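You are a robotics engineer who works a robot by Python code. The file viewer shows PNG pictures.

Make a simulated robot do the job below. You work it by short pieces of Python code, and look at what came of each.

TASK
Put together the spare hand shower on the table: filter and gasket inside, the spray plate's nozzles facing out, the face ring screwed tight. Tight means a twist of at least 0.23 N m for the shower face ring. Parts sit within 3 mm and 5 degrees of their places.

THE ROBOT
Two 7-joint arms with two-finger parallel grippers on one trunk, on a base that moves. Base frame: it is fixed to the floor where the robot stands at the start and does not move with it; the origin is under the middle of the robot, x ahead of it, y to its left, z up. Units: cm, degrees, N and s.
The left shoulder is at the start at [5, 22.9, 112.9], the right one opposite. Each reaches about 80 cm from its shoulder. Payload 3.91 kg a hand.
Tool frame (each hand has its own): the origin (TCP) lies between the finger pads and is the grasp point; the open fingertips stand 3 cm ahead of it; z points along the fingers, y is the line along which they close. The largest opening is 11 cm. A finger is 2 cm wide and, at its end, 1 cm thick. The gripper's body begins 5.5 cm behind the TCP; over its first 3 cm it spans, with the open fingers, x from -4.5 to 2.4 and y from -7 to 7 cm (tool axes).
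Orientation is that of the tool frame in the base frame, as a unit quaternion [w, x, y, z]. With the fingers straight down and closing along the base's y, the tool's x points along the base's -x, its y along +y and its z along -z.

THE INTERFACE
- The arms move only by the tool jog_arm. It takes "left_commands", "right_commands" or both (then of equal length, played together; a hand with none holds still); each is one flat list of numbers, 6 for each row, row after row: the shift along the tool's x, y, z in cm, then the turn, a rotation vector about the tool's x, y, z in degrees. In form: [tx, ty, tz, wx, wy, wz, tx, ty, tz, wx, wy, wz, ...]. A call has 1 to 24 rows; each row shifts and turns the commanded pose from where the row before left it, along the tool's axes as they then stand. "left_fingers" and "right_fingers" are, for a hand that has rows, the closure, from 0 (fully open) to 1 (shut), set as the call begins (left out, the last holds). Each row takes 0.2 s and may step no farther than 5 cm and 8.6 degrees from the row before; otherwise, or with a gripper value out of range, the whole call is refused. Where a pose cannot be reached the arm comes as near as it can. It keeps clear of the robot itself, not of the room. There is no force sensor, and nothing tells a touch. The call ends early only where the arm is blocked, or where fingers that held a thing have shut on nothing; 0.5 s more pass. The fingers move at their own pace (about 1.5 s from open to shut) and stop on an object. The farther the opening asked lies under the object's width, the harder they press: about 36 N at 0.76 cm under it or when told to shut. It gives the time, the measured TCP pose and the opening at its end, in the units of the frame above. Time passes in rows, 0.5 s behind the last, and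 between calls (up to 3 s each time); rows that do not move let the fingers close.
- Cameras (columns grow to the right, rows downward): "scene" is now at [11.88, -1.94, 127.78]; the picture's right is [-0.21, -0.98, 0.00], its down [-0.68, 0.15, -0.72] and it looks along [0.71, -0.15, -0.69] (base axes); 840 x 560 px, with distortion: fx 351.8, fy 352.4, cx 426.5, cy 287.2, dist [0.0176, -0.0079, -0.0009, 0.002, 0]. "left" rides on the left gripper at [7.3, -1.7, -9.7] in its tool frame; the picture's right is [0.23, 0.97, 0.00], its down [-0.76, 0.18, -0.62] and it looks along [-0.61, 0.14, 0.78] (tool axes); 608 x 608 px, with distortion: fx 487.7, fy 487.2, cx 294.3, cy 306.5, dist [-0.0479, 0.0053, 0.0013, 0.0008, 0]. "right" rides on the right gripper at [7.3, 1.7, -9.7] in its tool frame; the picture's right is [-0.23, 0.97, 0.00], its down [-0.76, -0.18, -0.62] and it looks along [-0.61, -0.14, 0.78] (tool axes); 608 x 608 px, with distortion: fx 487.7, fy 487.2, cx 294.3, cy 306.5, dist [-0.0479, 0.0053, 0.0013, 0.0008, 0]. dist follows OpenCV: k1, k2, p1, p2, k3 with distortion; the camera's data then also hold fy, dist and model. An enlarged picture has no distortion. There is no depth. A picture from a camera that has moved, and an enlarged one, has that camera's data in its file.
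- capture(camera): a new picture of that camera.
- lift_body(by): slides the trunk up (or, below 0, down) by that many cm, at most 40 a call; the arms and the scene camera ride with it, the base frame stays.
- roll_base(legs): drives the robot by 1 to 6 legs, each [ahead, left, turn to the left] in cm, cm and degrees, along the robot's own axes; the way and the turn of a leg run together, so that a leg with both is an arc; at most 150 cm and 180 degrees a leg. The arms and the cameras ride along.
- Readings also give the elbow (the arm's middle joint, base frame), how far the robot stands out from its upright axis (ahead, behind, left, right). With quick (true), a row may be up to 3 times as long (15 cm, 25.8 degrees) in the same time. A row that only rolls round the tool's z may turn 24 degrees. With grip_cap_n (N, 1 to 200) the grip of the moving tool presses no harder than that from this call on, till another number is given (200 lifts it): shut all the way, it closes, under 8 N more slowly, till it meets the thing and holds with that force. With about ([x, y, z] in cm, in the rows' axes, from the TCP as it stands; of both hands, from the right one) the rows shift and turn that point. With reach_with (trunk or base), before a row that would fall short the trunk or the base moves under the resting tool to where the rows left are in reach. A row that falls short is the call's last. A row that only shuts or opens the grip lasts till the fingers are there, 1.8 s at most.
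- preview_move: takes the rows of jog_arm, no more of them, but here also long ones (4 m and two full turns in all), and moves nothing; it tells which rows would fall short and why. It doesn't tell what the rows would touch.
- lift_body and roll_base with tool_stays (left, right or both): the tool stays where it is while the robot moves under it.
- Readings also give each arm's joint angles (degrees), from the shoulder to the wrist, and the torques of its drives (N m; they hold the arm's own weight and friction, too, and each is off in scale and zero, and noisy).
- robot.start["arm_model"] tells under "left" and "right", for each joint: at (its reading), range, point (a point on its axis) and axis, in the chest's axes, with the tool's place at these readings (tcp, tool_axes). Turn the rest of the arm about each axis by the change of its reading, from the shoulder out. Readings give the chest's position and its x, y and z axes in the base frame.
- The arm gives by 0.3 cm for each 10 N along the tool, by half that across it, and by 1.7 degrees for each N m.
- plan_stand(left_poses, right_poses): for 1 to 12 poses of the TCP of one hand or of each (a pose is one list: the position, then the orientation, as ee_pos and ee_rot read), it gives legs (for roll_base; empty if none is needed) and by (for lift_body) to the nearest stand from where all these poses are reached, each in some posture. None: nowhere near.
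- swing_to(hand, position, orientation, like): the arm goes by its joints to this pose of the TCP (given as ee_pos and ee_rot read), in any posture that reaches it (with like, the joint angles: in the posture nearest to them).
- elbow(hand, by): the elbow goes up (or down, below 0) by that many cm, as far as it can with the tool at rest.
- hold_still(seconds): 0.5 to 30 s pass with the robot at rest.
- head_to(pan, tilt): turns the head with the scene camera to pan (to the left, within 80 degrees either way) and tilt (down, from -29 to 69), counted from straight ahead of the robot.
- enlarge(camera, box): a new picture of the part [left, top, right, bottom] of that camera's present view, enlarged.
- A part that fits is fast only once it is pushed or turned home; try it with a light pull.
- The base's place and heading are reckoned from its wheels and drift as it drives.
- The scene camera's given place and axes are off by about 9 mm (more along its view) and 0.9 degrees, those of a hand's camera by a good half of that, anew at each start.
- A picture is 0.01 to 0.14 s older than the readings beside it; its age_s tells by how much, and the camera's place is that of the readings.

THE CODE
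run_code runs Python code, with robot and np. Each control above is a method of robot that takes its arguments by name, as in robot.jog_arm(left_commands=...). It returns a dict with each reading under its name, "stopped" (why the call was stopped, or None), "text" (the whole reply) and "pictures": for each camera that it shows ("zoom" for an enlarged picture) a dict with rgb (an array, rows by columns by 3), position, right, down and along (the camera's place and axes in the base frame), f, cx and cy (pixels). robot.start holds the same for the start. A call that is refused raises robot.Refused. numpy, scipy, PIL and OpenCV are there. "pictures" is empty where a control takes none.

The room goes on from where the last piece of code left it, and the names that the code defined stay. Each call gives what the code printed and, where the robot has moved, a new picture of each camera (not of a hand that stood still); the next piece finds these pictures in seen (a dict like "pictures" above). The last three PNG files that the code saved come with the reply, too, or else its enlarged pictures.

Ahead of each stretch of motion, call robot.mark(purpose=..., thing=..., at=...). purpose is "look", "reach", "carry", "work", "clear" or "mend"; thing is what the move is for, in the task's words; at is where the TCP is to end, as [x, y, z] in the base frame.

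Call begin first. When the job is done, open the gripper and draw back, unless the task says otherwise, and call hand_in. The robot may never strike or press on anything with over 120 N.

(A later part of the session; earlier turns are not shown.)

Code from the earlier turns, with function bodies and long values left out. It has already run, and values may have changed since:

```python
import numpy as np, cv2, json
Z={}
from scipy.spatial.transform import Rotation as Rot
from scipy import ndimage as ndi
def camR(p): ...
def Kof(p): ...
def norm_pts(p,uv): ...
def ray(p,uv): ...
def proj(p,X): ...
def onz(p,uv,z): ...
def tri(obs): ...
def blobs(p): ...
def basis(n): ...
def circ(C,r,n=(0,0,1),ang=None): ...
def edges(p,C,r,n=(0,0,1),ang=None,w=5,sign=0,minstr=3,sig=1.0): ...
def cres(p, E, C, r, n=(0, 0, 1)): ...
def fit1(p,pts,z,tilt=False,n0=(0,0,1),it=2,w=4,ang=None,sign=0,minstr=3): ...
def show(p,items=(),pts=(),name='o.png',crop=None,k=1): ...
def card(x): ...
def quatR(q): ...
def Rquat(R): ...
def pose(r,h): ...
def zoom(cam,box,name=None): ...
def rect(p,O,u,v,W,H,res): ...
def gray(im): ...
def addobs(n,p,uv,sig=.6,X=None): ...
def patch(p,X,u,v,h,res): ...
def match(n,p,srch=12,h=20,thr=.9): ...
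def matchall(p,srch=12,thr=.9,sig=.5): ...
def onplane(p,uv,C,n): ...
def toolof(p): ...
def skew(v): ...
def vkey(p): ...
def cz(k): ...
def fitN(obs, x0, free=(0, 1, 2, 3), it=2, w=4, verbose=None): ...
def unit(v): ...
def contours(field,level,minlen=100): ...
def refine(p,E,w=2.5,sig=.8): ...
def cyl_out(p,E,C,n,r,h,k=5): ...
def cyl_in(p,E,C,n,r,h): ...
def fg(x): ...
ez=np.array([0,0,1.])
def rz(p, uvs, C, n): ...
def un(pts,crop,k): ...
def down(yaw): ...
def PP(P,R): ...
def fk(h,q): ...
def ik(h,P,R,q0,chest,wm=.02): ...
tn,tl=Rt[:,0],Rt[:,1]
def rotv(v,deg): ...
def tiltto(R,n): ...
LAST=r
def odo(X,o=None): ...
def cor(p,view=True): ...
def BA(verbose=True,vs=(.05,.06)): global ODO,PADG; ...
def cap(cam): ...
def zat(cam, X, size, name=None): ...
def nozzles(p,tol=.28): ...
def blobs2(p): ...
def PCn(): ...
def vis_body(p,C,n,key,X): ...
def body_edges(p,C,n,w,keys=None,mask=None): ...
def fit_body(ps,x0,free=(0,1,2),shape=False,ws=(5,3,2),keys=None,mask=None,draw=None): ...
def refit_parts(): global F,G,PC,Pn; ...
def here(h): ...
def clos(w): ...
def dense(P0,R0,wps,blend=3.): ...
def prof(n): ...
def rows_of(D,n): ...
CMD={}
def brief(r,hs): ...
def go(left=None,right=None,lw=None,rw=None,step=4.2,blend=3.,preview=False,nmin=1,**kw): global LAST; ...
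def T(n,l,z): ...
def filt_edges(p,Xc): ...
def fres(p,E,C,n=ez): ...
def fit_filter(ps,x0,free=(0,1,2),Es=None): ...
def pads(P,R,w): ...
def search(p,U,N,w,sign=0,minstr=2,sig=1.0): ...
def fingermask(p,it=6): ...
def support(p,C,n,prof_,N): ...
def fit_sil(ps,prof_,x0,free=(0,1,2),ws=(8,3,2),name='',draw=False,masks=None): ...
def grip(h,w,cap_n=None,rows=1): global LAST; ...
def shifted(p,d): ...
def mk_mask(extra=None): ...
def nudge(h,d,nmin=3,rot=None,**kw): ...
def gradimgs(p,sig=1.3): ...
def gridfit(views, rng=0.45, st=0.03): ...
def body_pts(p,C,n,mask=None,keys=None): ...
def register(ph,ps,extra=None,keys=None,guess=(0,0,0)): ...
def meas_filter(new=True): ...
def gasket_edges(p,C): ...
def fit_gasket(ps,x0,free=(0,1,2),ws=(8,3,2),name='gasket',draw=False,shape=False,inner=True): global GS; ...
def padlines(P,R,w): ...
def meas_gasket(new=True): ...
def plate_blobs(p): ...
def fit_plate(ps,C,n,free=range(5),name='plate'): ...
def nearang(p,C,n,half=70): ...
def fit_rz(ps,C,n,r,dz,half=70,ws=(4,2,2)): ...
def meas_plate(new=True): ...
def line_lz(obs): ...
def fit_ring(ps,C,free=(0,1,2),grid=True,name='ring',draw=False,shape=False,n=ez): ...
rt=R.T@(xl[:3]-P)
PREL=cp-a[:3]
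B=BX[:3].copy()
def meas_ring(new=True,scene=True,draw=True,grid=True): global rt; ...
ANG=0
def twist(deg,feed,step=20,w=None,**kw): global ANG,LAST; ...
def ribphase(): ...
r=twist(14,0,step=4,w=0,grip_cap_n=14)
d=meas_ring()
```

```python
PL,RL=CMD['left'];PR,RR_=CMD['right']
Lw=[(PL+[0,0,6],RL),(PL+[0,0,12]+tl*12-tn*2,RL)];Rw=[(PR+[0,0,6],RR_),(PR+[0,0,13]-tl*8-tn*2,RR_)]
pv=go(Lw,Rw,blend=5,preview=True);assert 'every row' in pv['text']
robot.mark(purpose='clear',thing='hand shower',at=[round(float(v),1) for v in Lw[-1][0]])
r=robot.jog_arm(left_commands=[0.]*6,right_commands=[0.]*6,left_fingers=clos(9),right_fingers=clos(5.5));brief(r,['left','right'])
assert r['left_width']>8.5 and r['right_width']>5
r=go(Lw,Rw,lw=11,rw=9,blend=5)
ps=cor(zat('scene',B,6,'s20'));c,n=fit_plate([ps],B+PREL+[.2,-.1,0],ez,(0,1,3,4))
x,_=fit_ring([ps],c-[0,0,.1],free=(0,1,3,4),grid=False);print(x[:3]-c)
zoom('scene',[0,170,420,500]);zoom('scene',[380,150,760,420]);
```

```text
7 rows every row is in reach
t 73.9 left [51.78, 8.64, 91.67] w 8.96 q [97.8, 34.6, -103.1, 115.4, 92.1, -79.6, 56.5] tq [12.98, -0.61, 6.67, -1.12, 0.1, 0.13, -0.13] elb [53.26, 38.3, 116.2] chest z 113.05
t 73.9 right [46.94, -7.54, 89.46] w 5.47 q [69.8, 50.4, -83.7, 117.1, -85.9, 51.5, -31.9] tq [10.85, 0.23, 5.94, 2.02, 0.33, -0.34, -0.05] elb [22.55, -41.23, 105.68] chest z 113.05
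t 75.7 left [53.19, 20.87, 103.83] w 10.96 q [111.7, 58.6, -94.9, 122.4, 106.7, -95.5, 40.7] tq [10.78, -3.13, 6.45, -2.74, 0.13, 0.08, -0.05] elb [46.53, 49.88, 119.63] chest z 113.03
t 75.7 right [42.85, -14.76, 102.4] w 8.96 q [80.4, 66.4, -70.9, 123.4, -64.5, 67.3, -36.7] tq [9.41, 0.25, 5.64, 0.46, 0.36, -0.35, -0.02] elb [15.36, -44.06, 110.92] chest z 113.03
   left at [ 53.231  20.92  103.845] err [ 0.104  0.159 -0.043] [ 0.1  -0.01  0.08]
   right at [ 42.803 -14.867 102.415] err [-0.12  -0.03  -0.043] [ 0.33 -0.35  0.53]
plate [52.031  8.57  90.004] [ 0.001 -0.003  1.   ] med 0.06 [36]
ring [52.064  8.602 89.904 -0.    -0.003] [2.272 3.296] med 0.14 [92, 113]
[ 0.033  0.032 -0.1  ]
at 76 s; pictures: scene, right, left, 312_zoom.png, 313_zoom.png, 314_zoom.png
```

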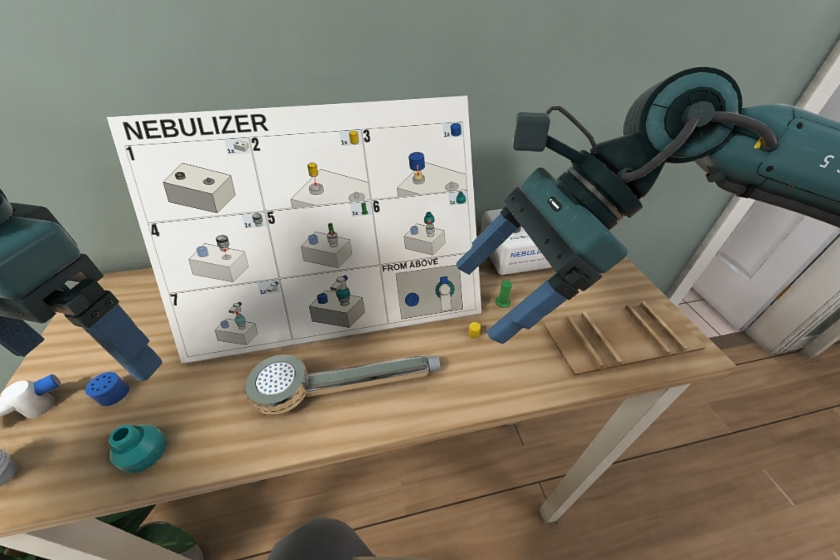

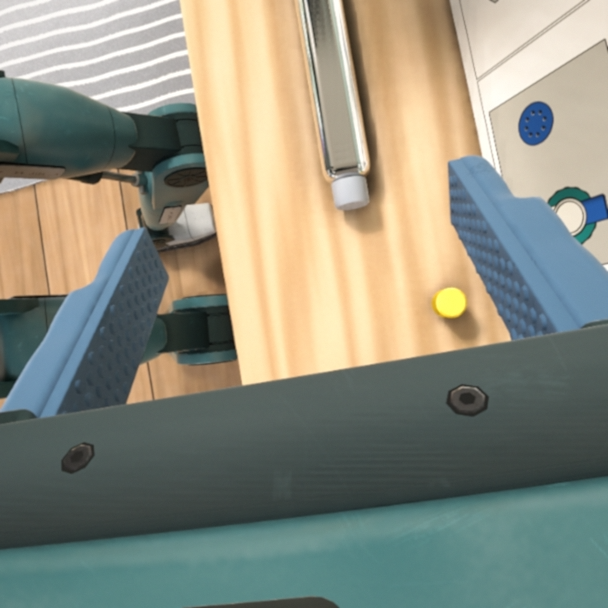

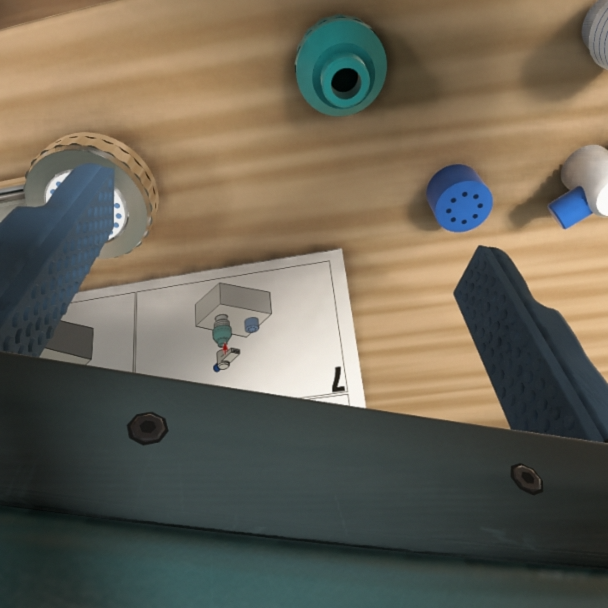

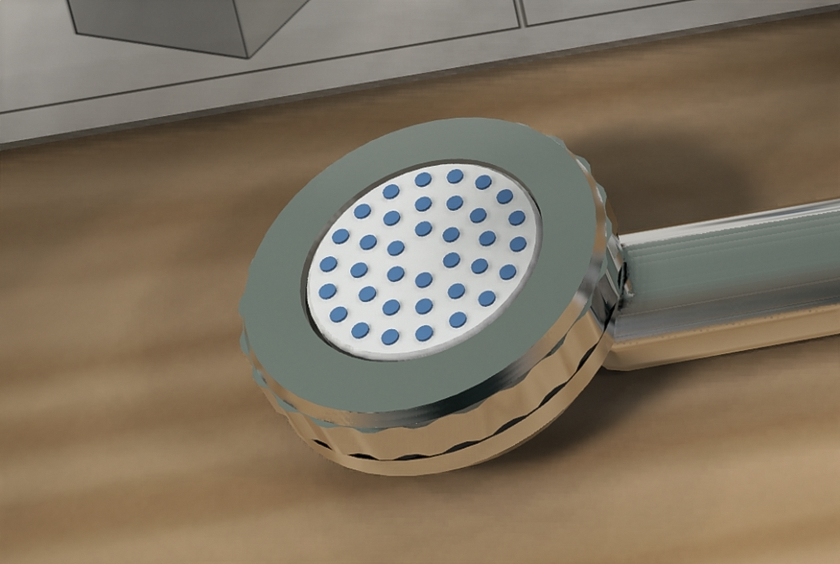

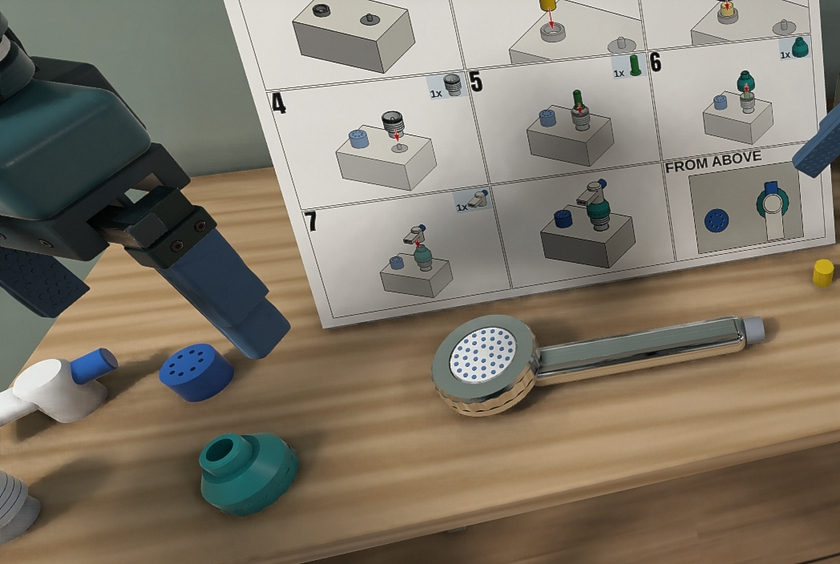

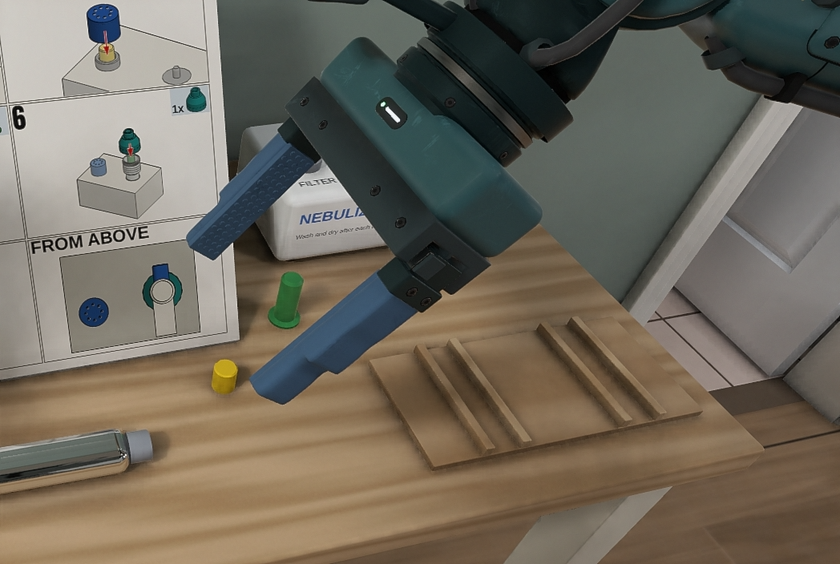

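Request:
hand_in()

```text
Handed in.
```

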